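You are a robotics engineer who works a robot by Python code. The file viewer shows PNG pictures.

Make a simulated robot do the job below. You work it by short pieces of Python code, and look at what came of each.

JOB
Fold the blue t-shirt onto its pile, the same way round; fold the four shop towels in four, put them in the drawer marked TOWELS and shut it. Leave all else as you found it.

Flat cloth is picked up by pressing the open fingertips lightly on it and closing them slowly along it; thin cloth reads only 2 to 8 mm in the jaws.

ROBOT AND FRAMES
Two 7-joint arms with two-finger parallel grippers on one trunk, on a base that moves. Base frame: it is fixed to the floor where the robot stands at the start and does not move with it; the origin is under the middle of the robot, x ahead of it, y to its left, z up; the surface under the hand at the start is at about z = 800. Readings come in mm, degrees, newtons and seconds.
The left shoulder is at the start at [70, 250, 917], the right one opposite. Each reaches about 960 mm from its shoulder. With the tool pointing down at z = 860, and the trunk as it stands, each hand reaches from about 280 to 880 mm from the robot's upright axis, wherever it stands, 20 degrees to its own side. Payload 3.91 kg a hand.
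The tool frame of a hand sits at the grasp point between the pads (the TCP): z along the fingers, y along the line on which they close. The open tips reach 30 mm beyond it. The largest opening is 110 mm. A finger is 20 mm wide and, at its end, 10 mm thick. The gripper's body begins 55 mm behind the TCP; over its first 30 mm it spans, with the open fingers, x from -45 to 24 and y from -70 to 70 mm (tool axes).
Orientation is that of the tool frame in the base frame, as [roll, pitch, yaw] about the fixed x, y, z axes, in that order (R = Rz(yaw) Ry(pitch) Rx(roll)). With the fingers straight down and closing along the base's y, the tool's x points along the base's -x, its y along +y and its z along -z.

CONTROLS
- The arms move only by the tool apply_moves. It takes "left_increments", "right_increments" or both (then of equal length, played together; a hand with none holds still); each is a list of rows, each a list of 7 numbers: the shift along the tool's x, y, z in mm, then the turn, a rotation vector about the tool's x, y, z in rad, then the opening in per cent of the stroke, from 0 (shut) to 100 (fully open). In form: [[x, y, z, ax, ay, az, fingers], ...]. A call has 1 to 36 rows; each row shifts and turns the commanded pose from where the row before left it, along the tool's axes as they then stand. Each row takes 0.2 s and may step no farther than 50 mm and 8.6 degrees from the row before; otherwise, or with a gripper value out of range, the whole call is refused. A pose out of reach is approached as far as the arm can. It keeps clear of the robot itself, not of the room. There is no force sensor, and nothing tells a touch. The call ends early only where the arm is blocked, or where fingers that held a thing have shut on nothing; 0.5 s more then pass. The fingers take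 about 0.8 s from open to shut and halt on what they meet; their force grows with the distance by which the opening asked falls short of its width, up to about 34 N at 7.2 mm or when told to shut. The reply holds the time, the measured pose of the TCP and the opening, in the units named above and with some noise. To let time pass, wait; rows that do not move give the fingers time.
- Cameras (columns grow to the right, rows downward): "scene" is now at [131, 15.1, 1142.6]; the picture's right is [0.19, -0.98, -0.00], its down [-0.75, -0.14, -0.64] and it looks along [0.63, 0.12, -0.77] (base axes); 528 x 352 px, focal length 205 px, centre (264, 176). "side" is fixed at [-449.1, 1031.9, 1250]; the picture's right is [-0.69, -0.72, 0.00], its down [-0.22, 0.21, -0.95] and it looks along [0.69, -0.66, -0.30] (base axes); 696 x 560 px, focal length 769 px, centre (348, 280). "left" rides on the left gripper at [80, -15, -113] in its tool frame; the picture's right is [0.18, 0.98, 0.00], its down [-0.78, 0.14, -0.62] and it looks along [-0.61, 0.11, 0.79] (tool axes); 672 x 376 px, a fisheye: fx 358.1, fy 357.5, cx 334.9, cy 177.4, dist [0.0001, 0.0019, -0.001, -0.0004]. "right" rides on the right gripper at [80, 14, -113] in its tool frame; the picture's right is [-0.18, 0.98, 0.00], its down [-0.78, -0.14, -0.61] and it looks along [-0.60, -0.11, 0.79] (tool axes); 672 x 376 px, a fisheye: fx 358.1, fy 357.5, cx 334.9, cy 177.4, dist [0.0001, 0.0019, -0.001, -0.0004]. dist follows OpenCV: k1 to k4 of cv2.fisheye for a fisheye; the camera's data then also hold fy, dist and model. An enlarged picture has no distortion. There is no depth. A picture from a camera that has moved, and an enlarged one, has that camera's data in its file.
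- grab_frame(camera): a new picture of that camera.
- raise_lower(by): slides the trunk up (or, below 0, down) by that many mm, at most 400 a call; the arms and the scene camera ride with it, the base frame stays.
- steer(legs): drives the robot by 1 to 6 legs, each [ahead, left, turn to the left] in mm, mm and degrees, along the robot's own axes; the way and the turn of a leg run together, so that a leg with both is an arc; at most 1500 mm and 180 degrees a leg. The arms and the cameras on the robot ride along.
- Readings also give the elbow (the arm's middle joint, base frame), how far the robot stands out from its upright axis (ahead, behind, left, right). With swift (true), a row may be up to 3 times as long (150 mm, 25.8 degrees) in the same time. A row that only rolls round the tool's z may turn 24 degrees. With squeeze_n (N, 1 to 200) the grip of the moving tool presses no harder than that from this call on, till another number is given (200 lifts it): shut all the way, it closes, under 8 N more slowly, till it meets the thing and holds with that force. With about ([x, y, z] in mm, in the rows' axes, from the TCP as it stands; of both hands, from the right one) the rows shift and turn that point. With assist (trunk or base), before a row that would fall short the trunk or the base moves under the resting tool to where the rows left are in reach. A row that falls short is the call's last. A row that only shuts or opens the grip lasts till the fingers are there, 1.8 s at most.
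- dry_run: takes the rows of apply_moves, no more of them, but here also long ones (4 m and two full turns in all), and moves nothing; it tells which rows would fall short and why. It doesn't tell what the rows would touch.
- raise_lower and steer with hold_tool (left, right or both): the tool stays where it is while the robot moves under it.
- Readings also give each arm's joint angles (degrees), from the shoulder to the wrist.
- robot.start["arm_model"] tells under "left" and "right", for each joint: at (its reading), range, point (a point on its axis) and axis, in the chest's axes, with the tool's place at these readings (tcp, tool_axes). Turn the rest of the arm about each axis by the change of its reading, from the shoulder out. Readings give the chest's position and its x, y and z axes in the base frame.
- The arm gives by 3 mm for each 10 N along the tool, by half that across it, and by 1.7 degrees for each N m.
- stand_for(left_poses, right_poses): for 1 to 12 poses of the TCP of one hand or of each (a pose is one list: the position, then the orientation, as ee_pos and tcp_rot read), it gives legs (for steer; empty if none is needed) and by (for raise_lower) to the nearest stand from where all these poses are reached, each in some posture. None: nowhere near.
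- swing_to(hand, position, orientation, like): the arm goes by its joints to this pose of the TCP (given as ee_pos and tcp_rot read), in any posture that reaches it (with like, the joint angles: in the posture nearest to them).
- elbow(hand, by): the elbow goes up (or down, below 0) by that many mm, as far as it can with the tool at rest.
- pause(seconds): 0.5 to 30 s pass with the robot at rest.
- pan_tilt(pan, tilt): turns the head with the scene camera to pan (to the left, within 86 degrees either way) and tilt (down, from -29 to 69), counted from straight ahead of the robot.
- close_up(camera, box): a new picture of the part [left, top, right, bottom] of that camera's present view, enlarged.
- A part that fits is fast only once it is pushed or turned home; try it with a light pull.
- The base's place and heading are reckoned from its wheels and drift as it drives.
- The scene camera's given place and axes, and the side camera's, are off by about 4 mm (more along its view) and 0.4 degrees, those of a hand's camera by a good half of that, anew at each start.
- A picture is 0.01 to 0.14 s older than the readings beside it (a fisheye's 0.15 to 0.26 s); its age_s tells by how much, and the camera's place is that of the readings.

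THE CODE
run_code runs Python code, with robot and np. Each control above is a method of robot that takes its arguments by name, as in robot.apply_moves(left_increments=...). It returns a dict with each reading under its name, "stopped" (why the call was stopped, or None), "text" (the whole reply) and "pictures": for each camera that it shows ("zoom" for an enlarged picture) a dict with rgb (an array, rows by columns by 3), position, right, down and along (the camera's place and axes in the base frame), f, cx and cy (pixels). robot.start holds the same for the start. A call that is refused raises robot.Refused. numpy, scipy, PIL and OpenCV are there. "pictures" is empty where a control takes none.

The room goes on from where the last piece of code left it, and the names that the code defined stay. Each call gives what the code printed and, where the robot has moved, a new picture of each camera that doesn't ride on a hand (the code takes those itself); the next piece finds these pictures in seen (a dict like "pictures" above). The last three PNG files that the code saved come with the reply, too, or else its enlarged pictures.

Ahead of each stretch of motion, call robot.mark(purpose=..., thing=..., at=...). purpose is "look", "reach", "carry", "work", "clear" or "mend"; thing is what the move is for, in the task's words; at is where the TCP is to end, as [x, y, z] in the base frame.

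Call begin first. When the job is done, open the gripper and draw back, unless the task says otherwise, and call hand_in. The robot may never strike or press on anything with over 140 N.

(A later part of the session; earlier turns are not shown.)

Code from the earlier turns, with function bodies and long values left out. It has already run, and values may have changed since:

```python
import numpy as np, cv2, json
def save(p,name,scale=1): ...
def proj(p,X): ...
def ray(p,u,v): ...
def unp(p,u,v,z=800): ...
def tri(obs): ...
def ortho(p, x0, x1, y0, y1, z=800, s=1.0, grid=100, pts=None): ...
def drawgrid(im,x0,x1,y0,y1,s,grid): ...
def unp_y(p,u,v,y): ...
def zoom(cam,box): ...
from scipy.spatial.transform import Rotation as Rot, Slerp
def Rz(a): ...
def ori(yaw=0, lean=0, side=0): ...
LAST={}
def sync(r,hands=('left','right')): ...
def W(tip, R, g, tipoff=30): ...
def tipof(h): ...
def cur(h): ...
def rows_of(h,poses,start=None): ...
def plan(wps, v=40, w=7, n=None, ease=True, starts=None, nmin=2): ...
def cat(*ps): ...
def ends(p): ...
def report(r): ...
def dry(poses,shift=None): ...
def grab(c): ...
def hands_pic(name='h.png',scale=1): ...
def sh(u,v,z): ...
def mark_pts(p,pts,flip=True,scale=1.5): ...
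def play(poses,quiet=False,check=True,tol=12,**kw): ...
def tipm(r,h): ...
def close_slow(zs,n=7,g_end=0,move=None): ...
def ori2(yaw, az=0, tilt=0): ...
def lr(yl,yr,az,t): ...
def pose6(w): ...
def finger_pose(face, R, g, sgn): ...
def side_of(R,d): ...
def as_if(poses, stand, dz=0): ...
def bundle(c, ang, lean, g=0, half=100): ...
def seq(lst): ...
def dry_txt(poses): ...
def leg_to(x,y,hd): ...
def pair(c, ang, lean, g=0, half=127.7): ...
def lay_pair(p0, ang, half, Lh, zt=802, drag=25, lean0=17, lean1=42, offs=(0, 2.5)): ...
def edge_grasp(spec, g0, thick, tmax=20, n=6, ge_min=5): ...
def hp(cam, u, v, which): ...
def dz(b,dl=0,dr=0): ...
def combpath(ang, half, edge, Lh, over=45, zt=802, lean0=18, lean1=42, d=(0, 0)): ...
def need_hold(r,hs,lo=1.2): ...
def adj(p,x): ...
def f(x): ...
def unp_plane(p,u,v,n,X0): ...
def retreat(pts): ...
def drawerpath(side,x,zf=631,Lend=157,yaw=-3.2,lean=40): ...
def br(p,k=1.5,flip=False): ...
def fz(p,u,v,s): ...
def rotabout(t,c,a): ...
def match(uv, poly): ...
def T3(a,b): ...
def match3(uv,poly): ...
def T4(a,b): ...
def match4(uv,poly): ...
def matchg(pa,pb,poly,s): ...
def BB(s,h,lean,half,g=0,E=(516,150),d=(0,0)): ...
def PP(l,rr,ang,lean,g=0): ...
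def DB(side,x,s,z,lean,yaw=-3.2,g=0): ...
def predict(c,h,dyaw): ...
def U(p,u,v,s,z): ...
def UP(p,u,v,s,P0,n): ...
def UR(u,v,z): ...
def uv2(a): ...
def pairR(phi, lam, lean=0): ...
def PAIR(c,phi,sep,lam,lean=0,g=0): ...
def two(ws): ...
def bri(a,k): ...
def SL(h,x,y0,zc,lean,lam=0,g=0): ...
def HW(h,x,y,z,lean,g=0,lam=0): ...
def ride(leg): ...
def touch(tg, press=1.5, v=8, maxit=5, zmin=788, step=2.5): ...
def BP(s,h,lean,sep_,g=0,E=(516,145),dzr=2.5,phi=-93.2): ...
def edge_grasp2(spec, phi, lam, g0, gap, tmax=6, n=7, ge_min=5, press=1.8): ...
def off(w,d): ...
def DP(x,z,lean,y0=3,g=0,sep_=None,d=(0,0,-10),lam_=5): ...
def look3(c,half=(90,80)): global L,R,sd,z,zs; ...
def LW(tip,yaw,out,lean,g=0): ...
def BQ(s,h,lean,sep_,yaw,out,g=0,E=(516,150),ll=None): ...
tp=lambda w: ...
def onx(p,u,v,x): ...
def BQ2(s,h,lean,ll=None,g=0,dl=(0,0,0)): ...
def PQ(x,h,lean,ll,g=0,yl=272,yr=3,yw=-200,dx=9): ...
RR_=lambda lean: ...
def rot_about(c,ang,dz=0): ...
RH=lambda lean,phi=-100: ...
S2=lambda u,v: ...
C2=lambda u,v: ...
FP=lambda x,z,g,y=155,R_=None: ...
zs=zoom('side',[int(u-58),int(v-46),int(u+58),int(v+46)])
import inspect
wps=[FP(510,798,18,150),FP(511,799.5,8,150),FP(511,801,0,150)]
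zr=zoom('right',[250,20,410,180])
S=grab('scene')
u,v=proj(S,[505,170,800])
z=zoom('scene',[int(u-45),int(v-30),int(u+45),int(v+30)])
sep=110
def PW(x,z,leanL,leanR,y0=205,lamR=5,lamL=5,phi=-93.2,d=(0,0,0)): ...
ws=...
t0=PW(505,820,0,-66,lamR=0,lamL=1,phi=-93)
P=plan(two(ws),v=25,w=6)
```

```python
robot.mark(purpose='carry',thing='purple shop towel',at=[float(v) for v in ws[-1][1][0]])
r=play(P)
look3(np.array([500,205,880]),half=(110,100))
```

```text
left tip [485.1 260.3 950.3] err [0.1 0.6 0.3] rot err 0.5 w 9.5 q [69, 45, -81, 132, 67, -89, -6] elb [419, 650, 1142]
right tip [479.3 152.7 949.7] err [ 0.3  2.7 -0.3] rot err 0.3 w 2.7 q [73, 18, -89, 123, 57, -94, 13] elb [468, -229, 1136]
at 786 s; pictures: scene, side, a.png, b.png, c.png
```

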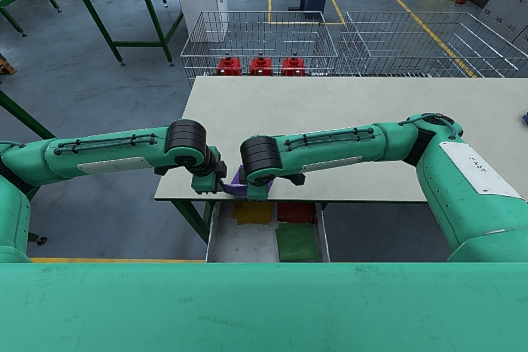

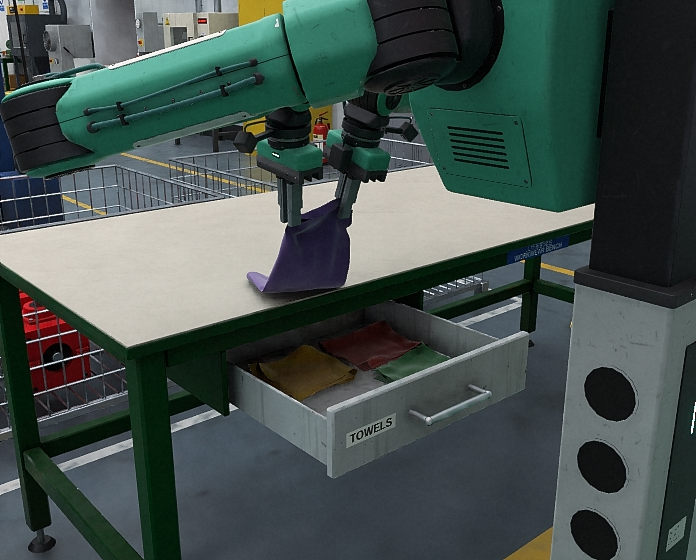

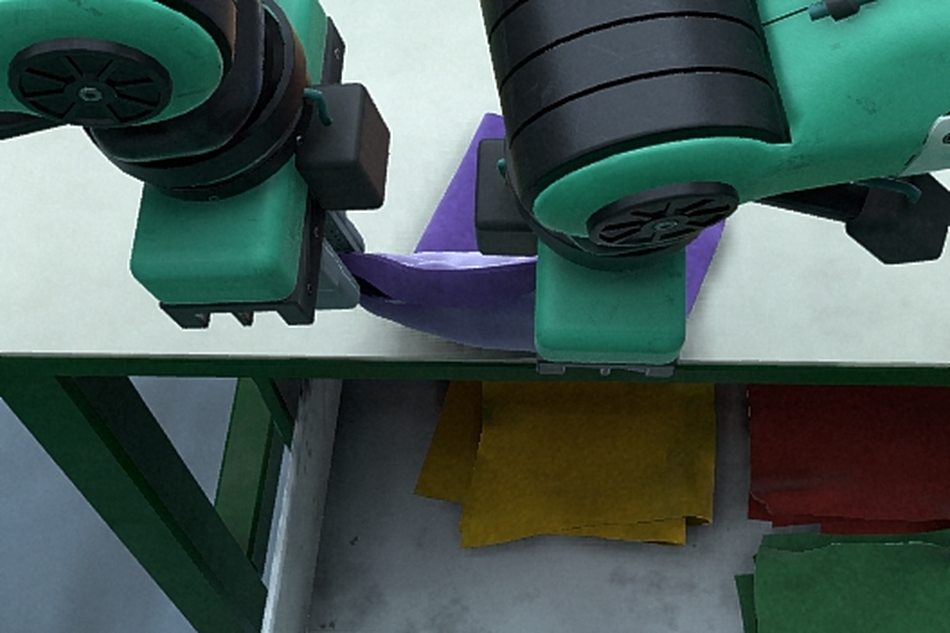

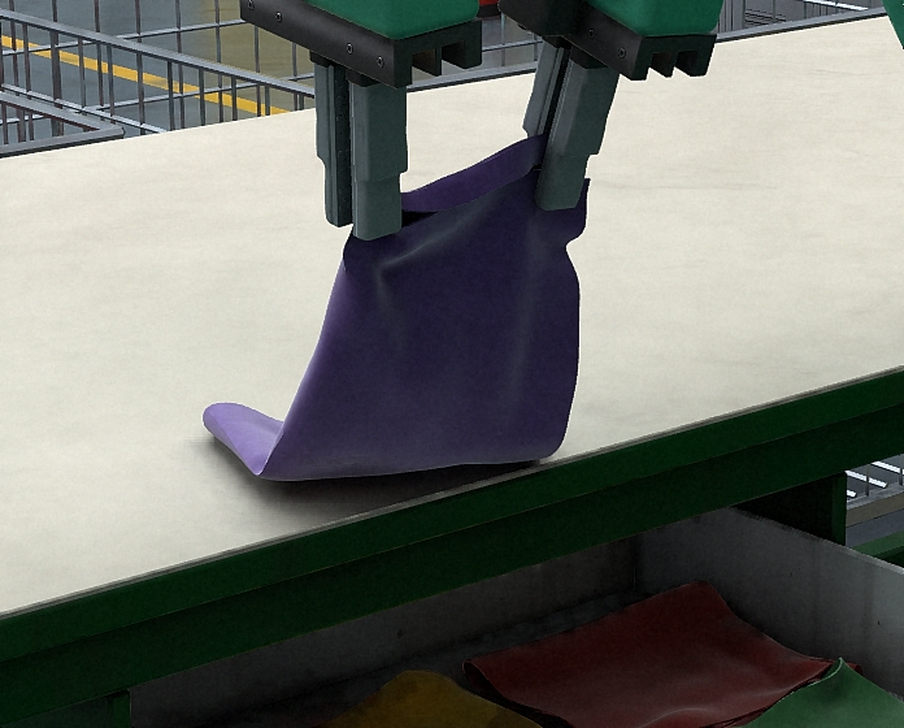

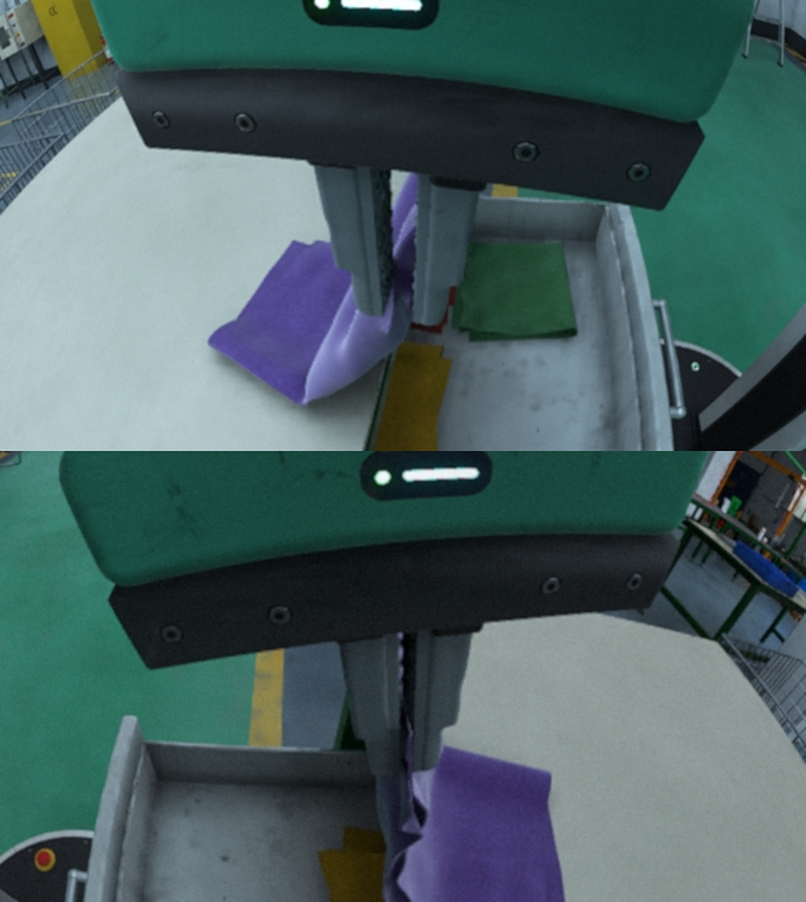

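```python
dd=(0,0,10)
ws=[DP(474,1000,-6,205,d=(0,0,6)),DP(462,1045,-4,205,d=dd),DP(452,1058,-2,205,d=dd)]
P1=plan(two(ws),v=22,w=6)
ws2=[DP(450,1020,0,205,d=dd),DP(450,925,0,205,d=dd)]
P2=plan(two(ws2),v=28,w=6,starts=ends(P1))
P=cat(P1,P2)
print(len(P['left']),dry_txt(P))
```

```text
15 every row is in reach
at 786 s; pictures: scene, side
```

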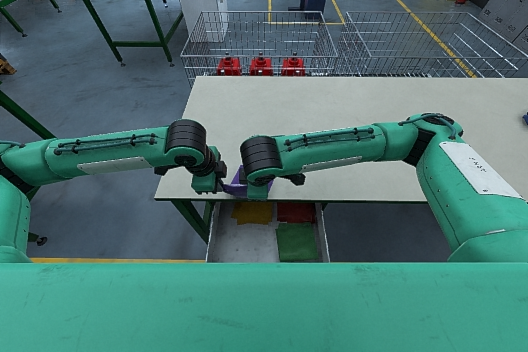

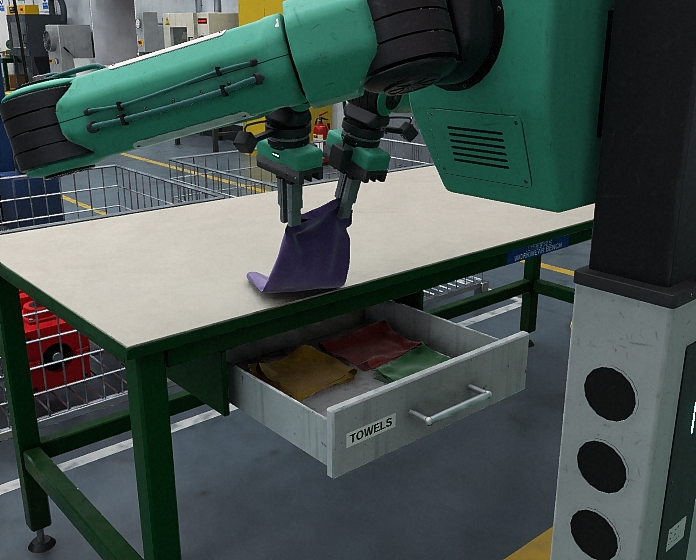

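```python
robot.mark(purpose='carry',thing='purple shop towel',at=[float(v) for v in ws2[-1][1][0]])
r=play(P)
look3(np.array([450,205,780]),half=(120,120))
```

```text
left tip [453.1 255.1 924.8] err [ 0.1  0.  -0.2] rot err 0.3 w 9.5 q [66, 44, -82, 131, 71, -89, -5] elb [419, 643, 1125]
right tip [446.7 147.5 935. ] err [-0.2  2.2  0. ] rot err 0.1 w 2.7 q [73, 20, -88, 120, 73, -90, 9] elb [463, -241, 1134]
at 791 s; pictures: scene, side, a.png, b.png, c.png
```

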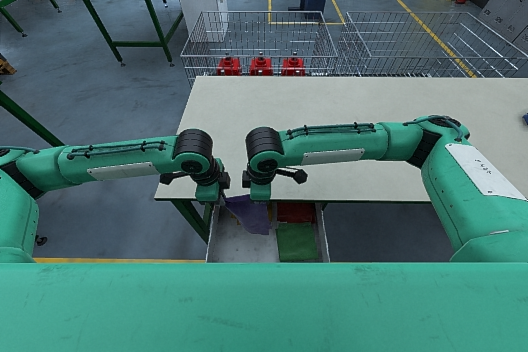

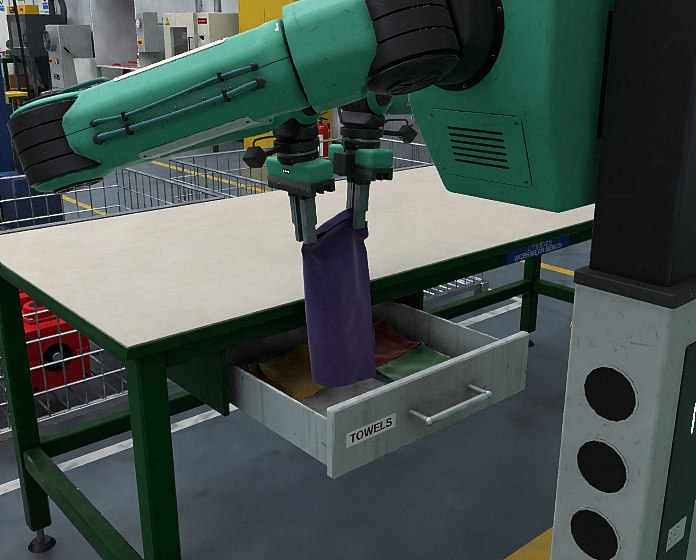

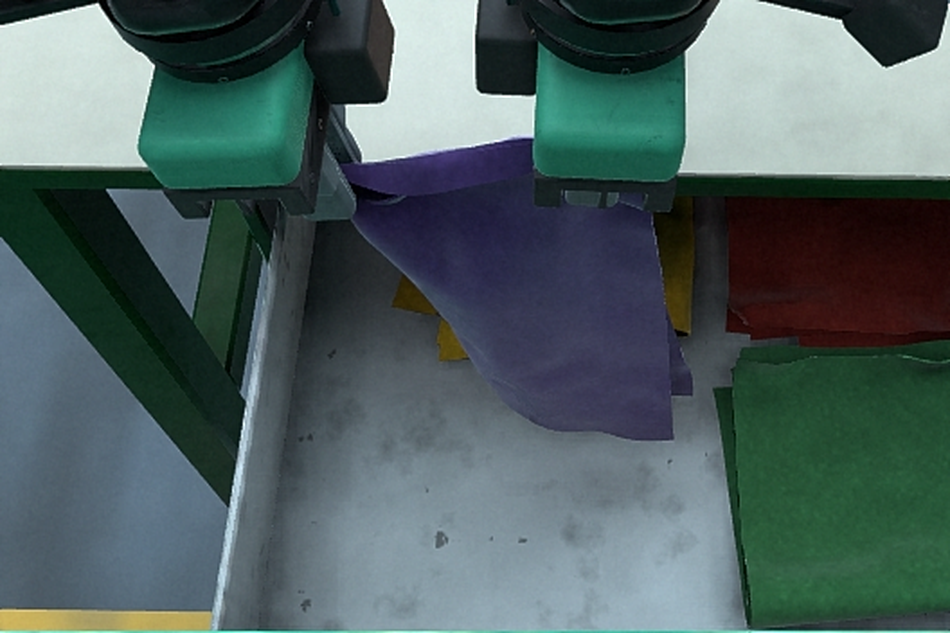

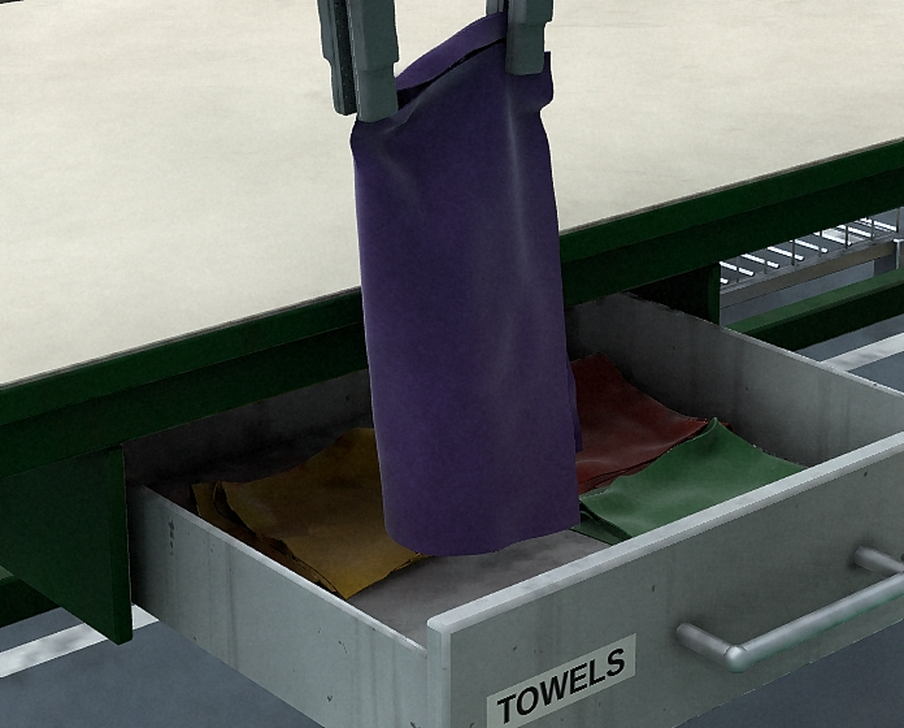

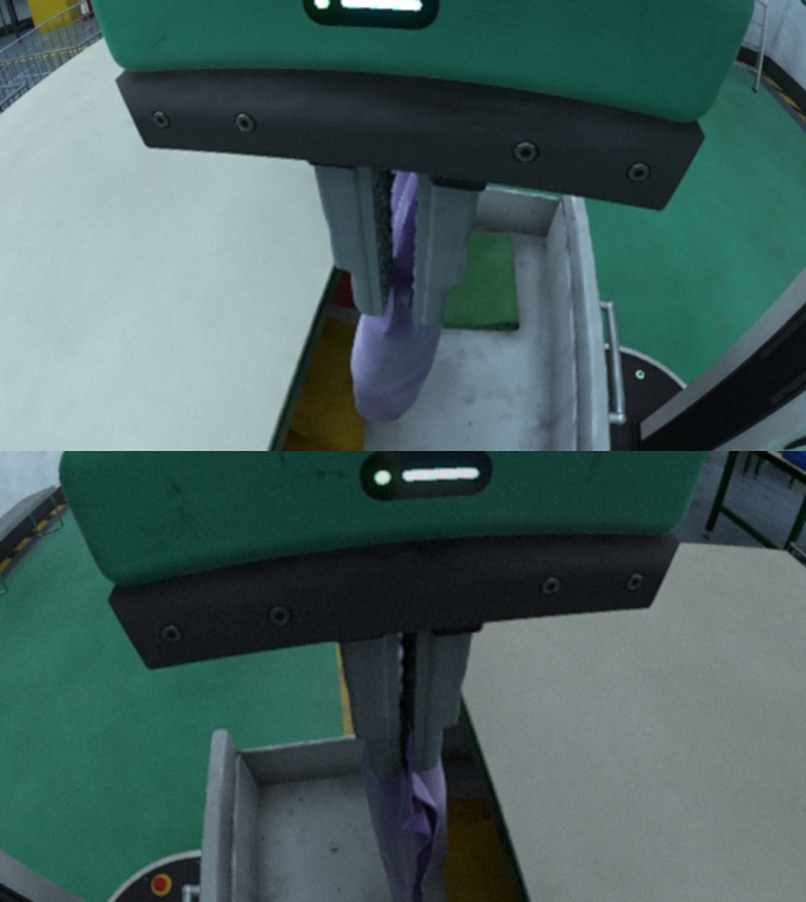

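```python
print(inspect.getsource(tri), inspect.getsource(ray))
for h in ('left','right'):
    t=np.array(LAST[h+'_ee_pos'])+Rot.from_euler('xyz',LAST[h+'_tcp_rot'],degrees=True).apply([0,0,30])
    print(h,t.round(0),np.array(proj(zs,t))*1.3,np.array(proj(z,t))*1.8)
zl=zoom('left',[270,0,400,130]);zr=zoom('right',[270,0,400,130])
save(np.hstack([br(zl,1.5,True),br(zr,2.2,True)]),'a.png',1.1)
sd=grab('side');u,v=proj(sd,[450,200,680]);zs2=zoom('side',[int(u-45),int(v-60),int(u+65),int(v+40)]);save(br(zs2,2.2),'b.png',1.5)
```

```text
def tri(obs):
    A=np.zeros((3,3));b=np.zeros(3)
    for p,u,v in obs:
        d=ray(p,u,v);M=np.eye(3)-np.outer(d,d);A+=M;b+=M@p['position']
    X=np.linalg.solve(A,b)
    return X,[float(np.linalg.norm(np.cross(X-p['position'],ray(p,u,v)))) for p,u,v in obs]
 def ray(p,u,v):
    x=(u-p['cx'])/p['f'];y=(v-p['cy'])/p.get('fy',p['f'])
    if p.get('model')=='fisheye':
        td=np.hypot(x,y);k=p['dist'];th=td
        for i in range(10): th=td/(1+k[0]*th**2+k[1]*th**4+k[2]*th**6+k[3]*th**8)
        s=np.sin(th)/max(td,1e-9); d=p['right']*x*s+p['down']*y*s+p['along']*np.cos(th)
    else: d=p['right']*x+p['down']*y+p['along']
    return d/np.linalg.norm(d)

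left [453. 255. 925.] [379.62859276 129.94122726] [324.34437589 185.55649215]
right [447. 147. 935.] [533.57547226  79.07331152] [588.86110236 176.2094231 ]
at 791 s; pictures: a.png, b.png
```

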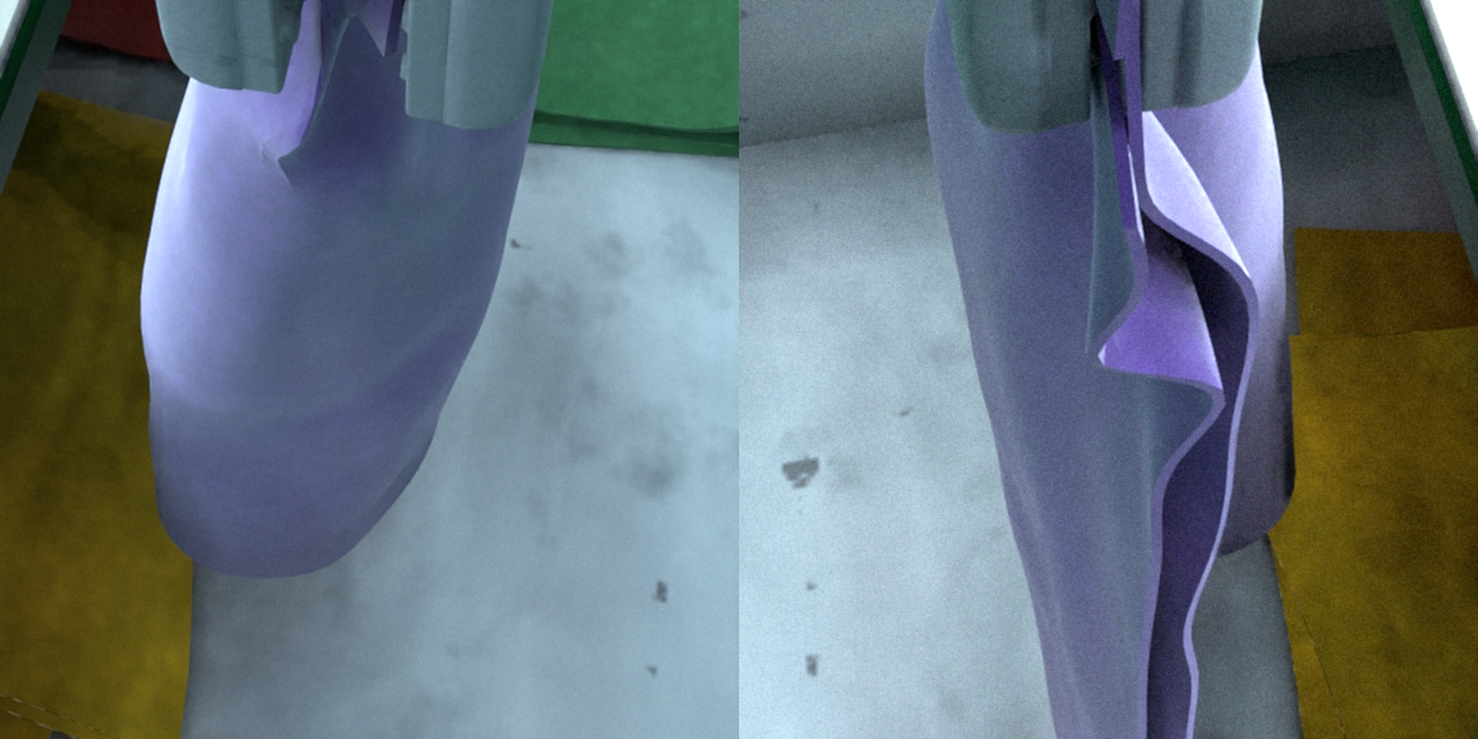

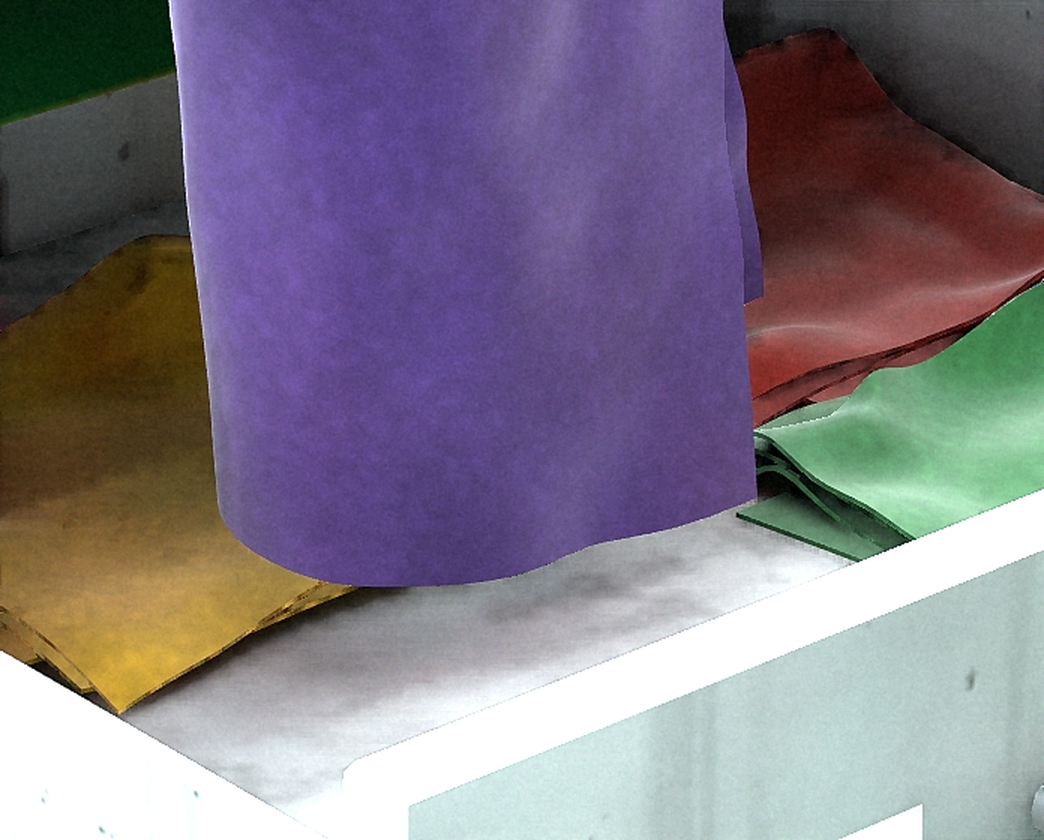

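```python
bias=np.array([361-379.6,117-129.9])*0.5+np.array([521-533.6,72-79.1])*0.5
print(bias)
for nm,a,b in [('front',(673,440),(580,527)),('back',(692,395),(582,452))]:
    print(nm,tri([(z,a[0]/1.8,a[1]/1.8),(zs,(b[0]-bias[0])/1.3,(b[1]-bias[1])/1.3)]))
# fold side bottom: on side picture (388,533); guess plane x=465
for px in [(387,533),(440,556)]:
    d=ray(zs,(px[0]-bias[0])/1.3,(px[1]-bias[1])/1.3);o=np.array(zs['position'])
    for x in (440,460,480): print(px,(o+d*(x-o[0])/d[0]).round(0))
# yellow's front edge
for px in [(440,360),(690,335)]: print(unp(z,px[0]/1.8,px[1]/1.8,628).round(0))
for px in [(714,388),(748,625),(290,350),(262,590)]: print(unp(z,px[0]/1.8,px[1]/1.8,625).round(0))
```

```text
[-15.6 -10. ]
front (array([428.93818577, 109.07873847, 649.86336124]), [1.2335668539477544, 1.233566853947929])
back (array([438.7916183 ,  98.83598255, 692.48941532]), [0.6251598513915082, 0.6251598513914475])
(387, 533) [440. 254. 690.]
(387, 533) [460. 237. 677.]
(387, 533) [480. 219. 665.]
(440, 556) [440. 214. 663.]
(440, 556) [460. 196. 649.]
(440, 556) [480. 178. 636.]
[489. 241. 628.]
[497.  93. 628.]
[465.  81. 625.]
[334.  74. 625.]
[500. 330. 625.]
[365. 335. 625.]
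at 791 s; pictures: none, as the robot has not moved
```

```python
dd=(0,0,4);Y0=220
pts=[(468,922,0),(478,911,0),(466,897,2),(446,880,5),(415,853,9),(380,817,15),(345,775,22),(324,742,27),(318,726,29)]
ws=[DP(x,z_,l,Y0 if i else 213,d=dd) for i,(x,z_,l) in enumerate(pts)]
P=plan(two(ws),v=16,w=5)
print(len(P['left']),dry_txt(P))
robot.mark(purpose='work',thing='purple shop towel',at=[float(v) for v in ws[-1][1][0]])
r=play(P)
look3(np.array([400,205,670]),half=(110,100))
```

```text
19 every row is in reach
left tip [320.8 277.1 725.9] err [-0.4 -0.2 -0. ] rot err 0.5 w 3.0 q [45, 42, -93, 114, 74, -77, -18] elb [359, 639, 1029]
right tip [314.6 170.1 729.1] err [-0.4  2.6 -0.8] rot err 0.4 w 2.7 q [50, 17, -98, 102, 77, -76, -3] elb [393, -217, 994]
at 795 s; pictures: scene, side, a.png, b.png, c.png
```

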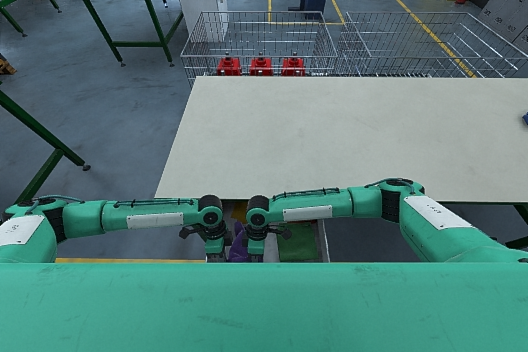

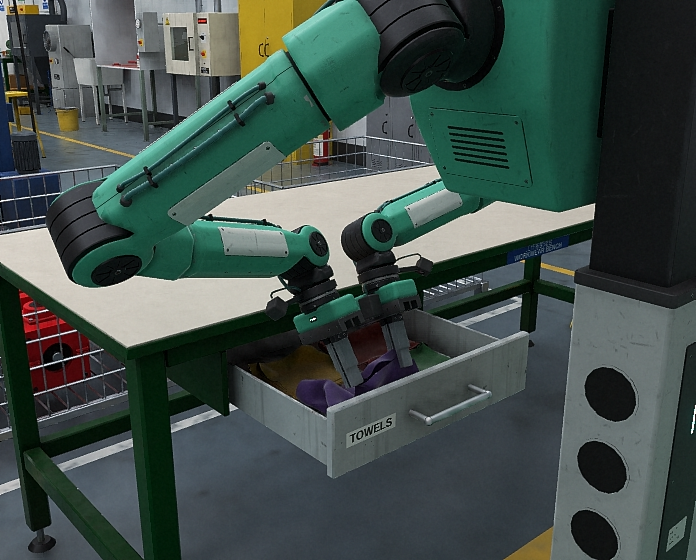

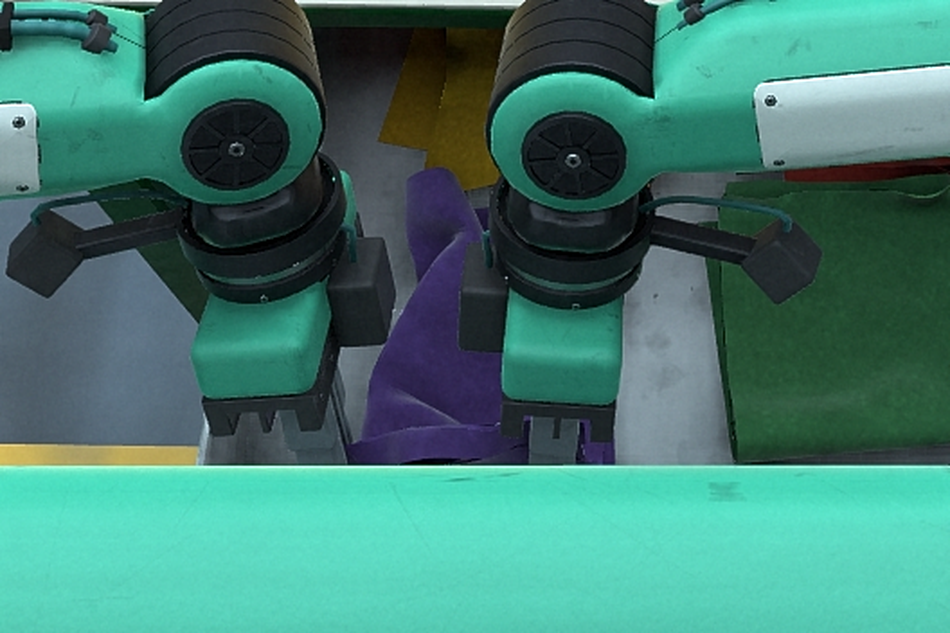

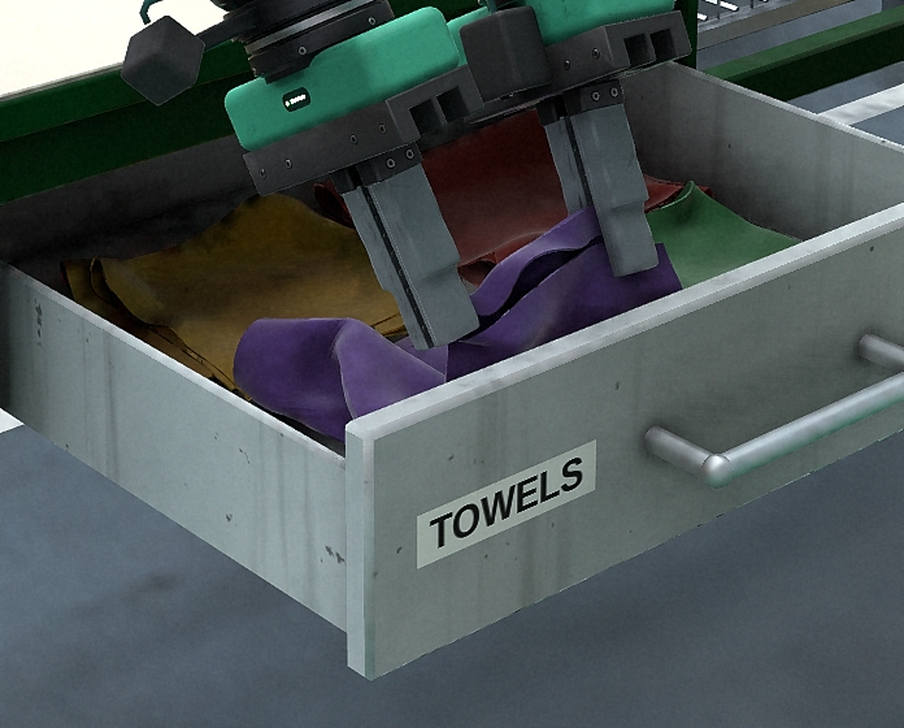

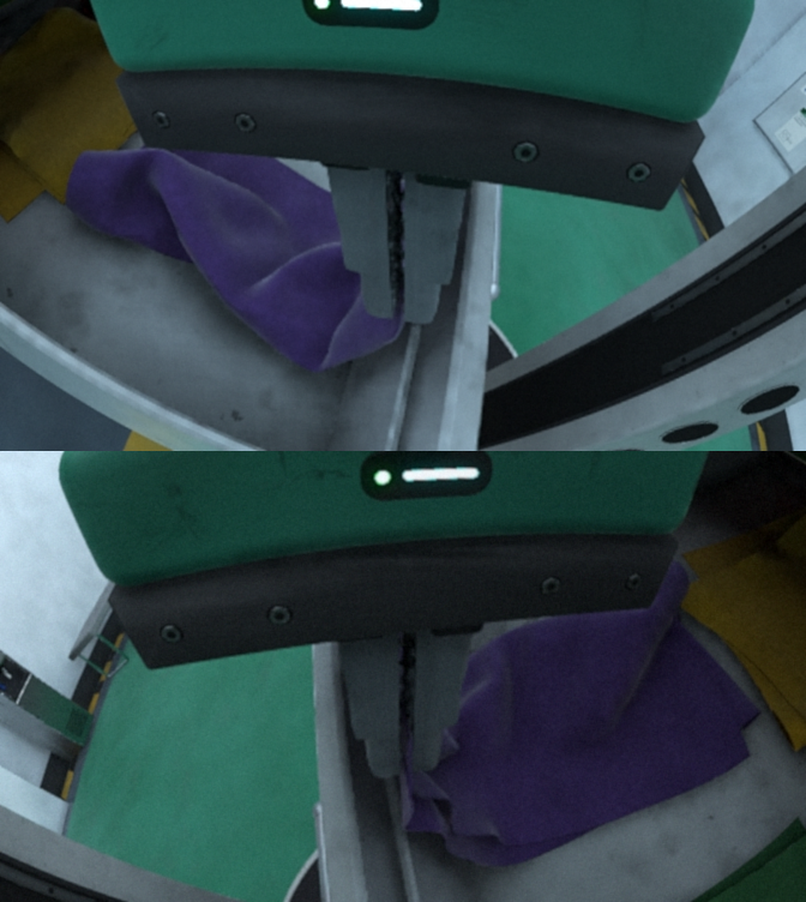

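```python
zl=zoom('left',[300,40,672,300]);save(br(zl,2.0,True),'a.png',1.6)
zr=zoom('right',[0,0,372,300]);save(br(zr,2.8,True),'b.png',1.6)
zl2=zoom('left',[290,40,420,170]);save(br(zl2,2.2,True),'c.png',1.2)
```

```text
at 795 s; pictures: a.png, b.png, c.png
```

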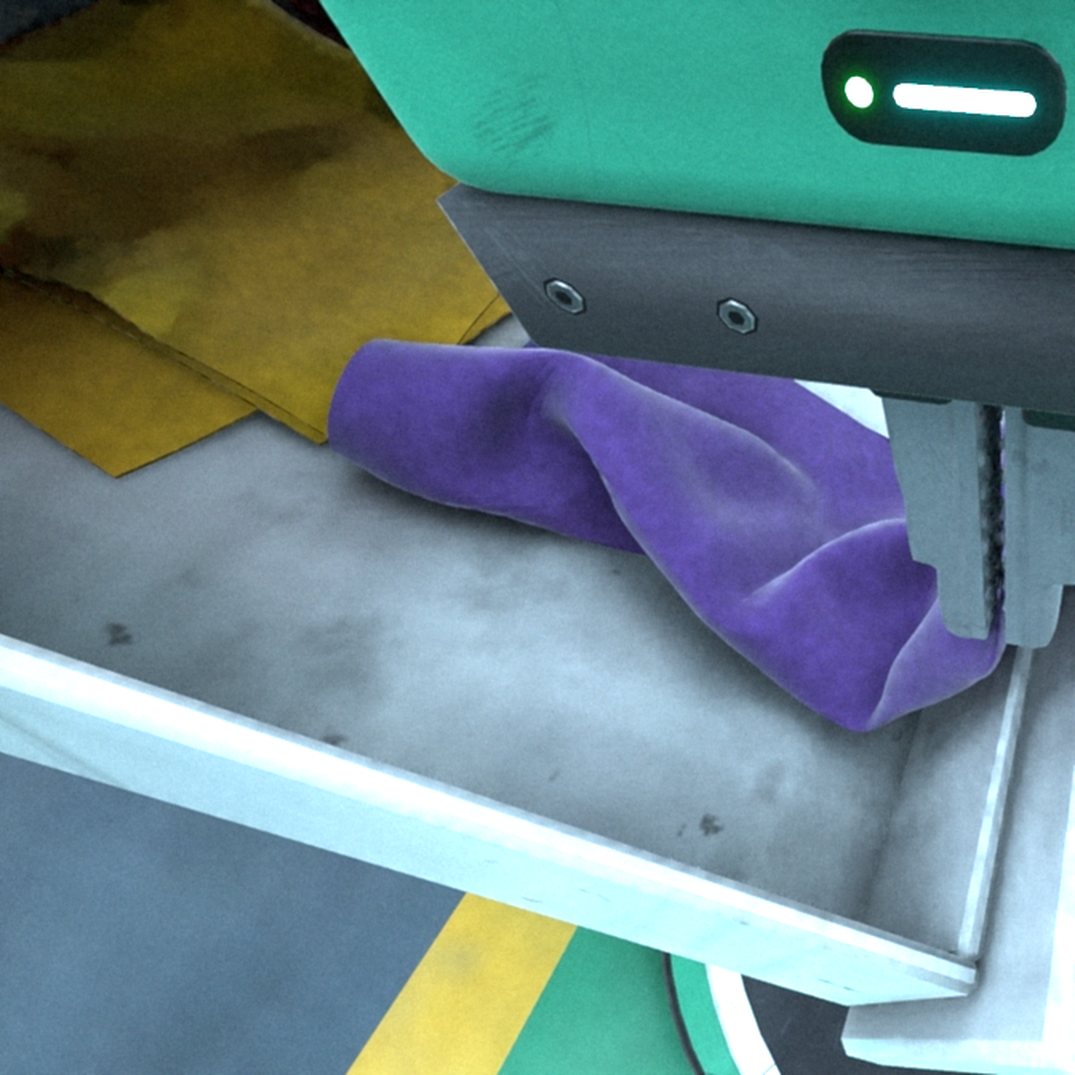

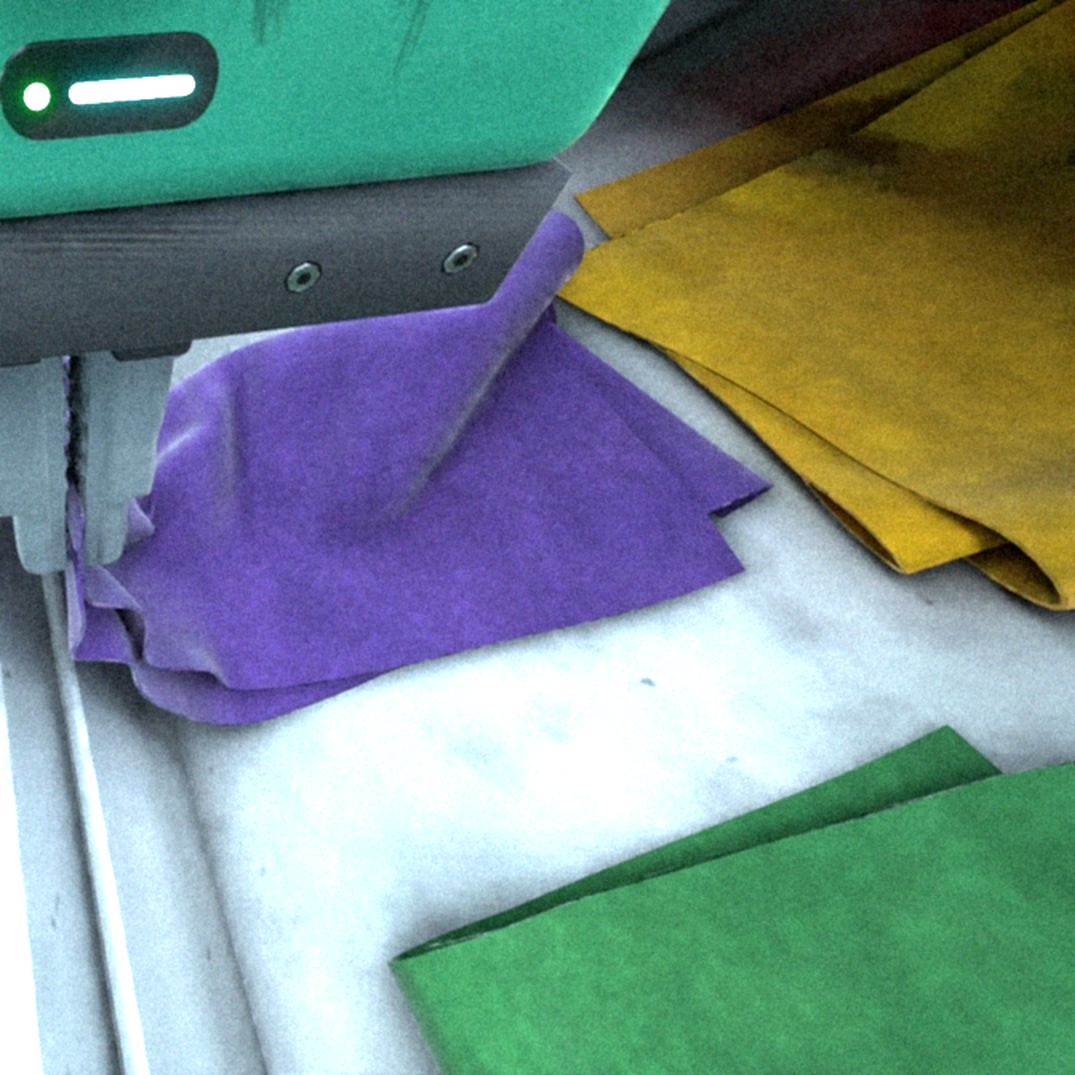

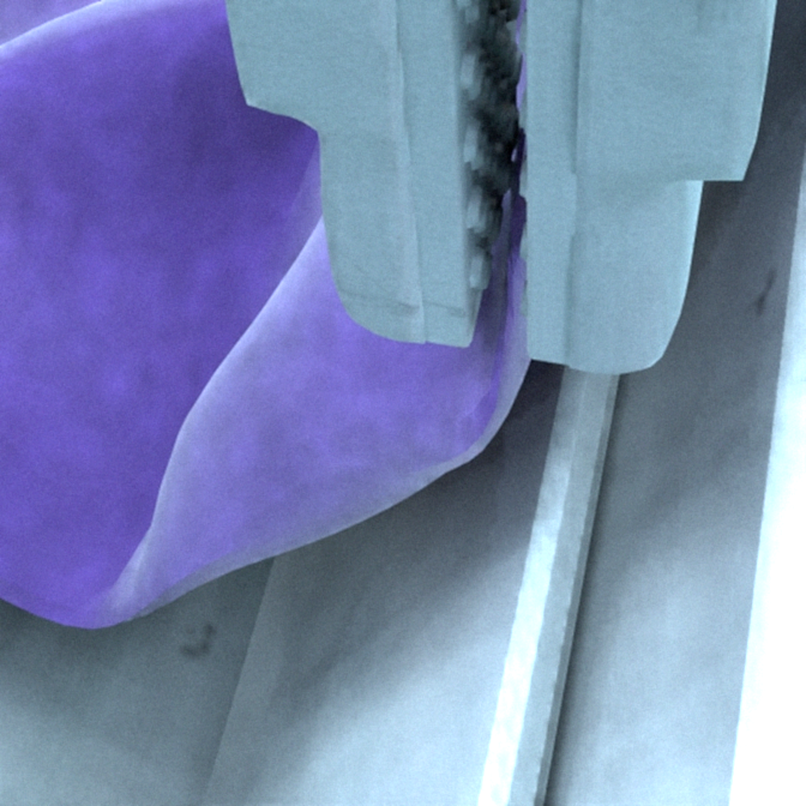

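```python
def Z(p,u,v,s): return fz(p,u,v,s)
print('loop top far',tri([Z(zl,375,340,1.6),Z(zr,565,213,1.6),(z,432/1.8,168/1.8)]))
print('loop top far L+scene',tri([Z(zl,375,340,1.6),(z,432/1.8,168/1.8)]))
print('kink',tri([Z(zl,560,358,1.6),(z,468/1.8,236/1.8)]))
print('elbow of fold edge',tri([Z(zl,862,728,1.6),(z,371/1.8,382/1.8)]))
print('under',tri([Z(zl,640,552,1.6),(z,418/1.8,283/1.8)]))
print('A',U(zr,771,486,1.6,626),'B',U(zr,744,570,1.6,627),'end hem at loop',U(zr,553,320,1.6,628),'ridge start',U(zr,385,520,1.6,632),'edge',U(zr,380,672,1.6,627))
print('yellow corners',U(zr,905,572,1.6,627),U(zl,325,443,1.6,630),U(zl,118,476,1.6,625),'green',U(zr,946,727,1.6,626),U(zr,392,962,1.6,632))
for px in [(420,497),(520,520),(640,552)]: print(U(zl,px[0],px[1],1.6,630),U(zl,px[0],px[1],1.6,645))
```

```text
loop top far (array([489.24875396, 235.32065302, 669.63899221]), [1.420945278751299, 1.2275436614580946, 2.2396731217917694])
loop top far L+scene (array([490.93686029, 233.96061121, 666.02652487]), [1.1852604217030478, 1.1852604217029479])
kink (array([452.7616996 , 213.33269908, 665.73581035]), [3.2241343310185075, 3.224134331018458])
elbow of fold edge (array([352.93372411, 277.81481266, 674.14910659]), [24.498925638700605, 24.498925638700488])
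under (array([422.34427708, 245.31648662, 637.93158902]), [10.804226157910714, 10.80422615791067])
A [483.7 147.6 626. ] B [461.3 130.4 627. ] end hem at loop [482.2 230.  628. ] ridge start [391.8 186.  632. ] edge [364.1 142.8 627. ]
yellow corners [486.4 116.5 627. ] [500.6 248.4 630. ] [529.  275.1 625. ] green [465.3  86.3 626. ] [330.2  77.3 632. ]
[472.5 253.9 630. ] [466.2 261.6 645. ]
[447.4 249.4 630. ] [442.8 257.5 645. ]
[413.  244.9 630. ] [410.7 253.2 645. ]
at 795 s; pictures: none, as the robot has not moved
```

```python
pts=[(345,720,21,218),(382,710,10,214),(415,697,0,210),(438,682,-8,211),(447,661,-12,219),(449,650,-13,224)]
ws=[DP(x,z_,l,y_,d=(-3,0,2)) for (x,z_,l,y_) in pts]
P=plan(two(ws),v=16,w=5)
print(len(P['left']),dry_txt(P))
robot.mark(purpose='work',thing='purple shop towel',at=[float(v) for v in ws[-1][1][0]])
r=play(P)
look3(np.array([400,205,660]),half=(100,90))
```

```text
12 every row is in reach
left tip [451.8 273.7 649.9] err [-0.2 -0.4 -0.1] rot err 0.3 w 3.0 q [41, 41, -96, 109, 26, -63, -6] elb [345, 633, 1008]
right tip [442.7 166.7 652. ] err [-0.4  2.5 -0. ] rot err 0.3 w 2.7 q [50, 14, -108, 97, 31, -70, 11] elb [399, -198, 993]
at 798 s; pictures: scene, side, a.png, b.png, c.png
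```

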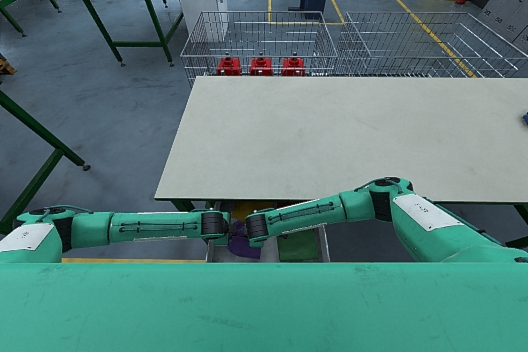

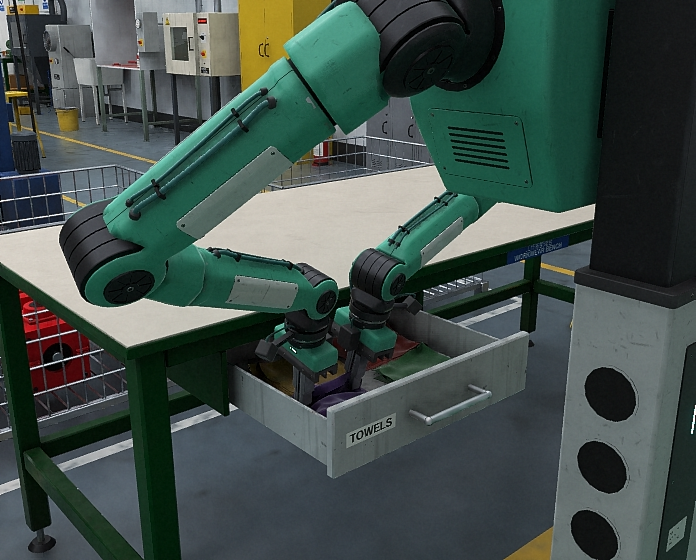

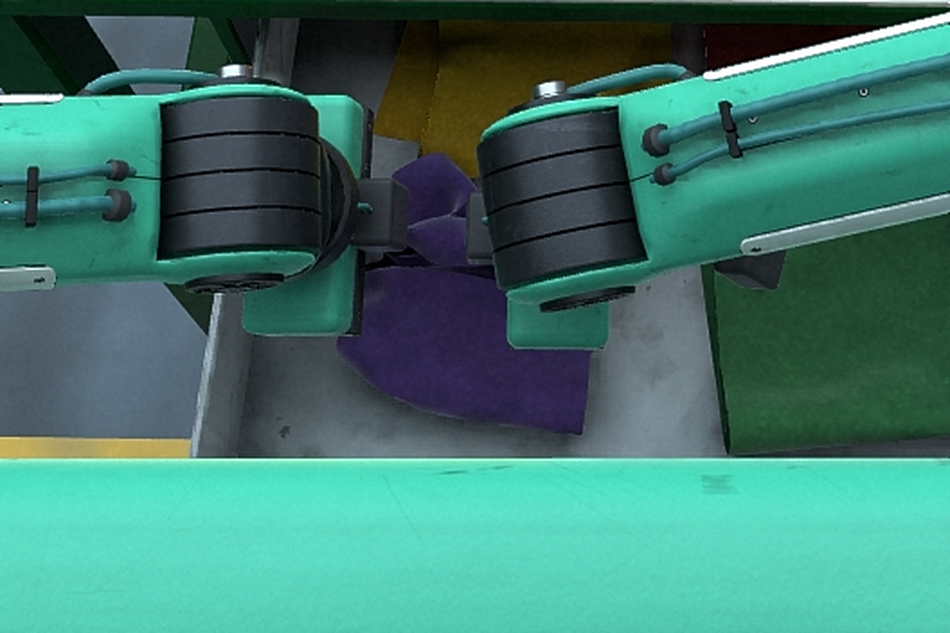

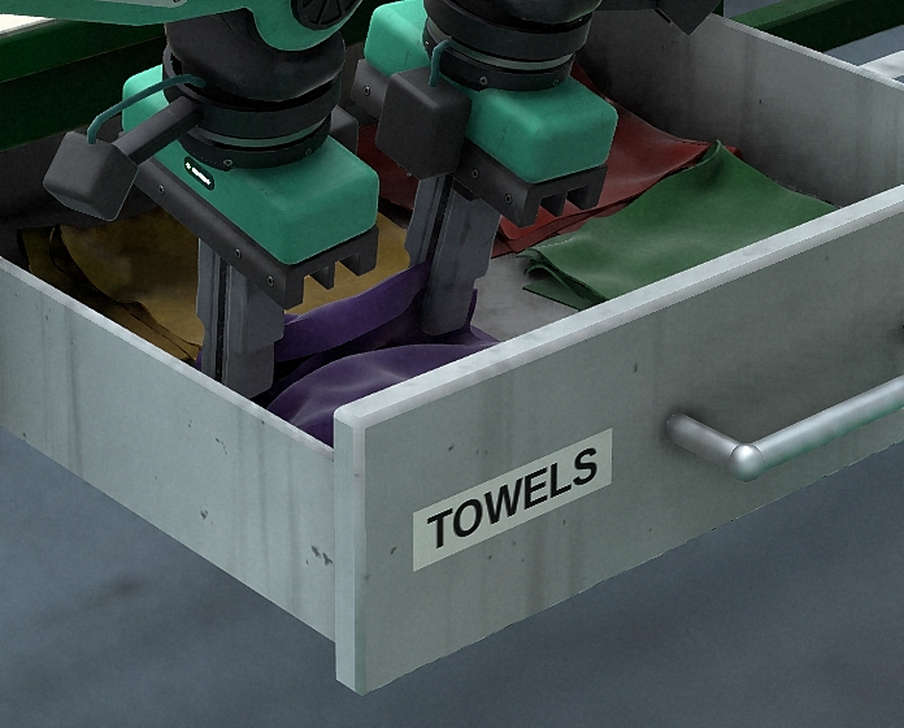

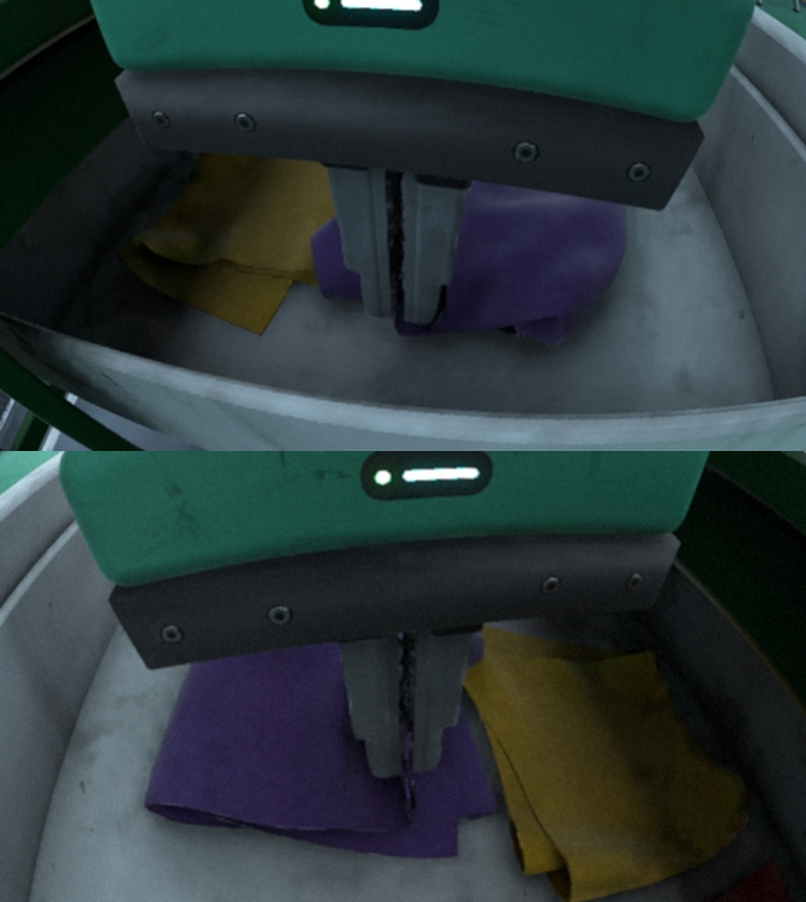

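```python
zl=zoom('left',[130,40,470,280]);save(br(zl,2.6,True),'a.png',1.6)
zr=zoom('right',[200,0,580,260]);save(br(zr,3.0,True),'b.png',1.6)
S=grab('scene');u,v=proj(S,[430,215,650]);z2=zoom('scene',[int(u-33),int(v-24),int(u+33),int(v+24)]);save(br(z2,2.2),'c.png',2)
for px in [(583,435),(520,428),(420,412),(365,385),(338,345),(445,152),(397,172)]: print(px,unp(z,px[0]/1.8,px[1]/1.8,640).round(0))
```

```text
(583, 435) [343. 150. 640.]
(520, 428) [349. 183. 640.]
(420, 412) [359. 236. 640.]
(365, 385) [375. 266. 640.]
(338, 345) [397. 282. 640.]
(445, 152) [505. 225. 640.]
(397, 172) [494. 252. 640.]
at 798 s; pictures: a.png, b.png, c.png
```

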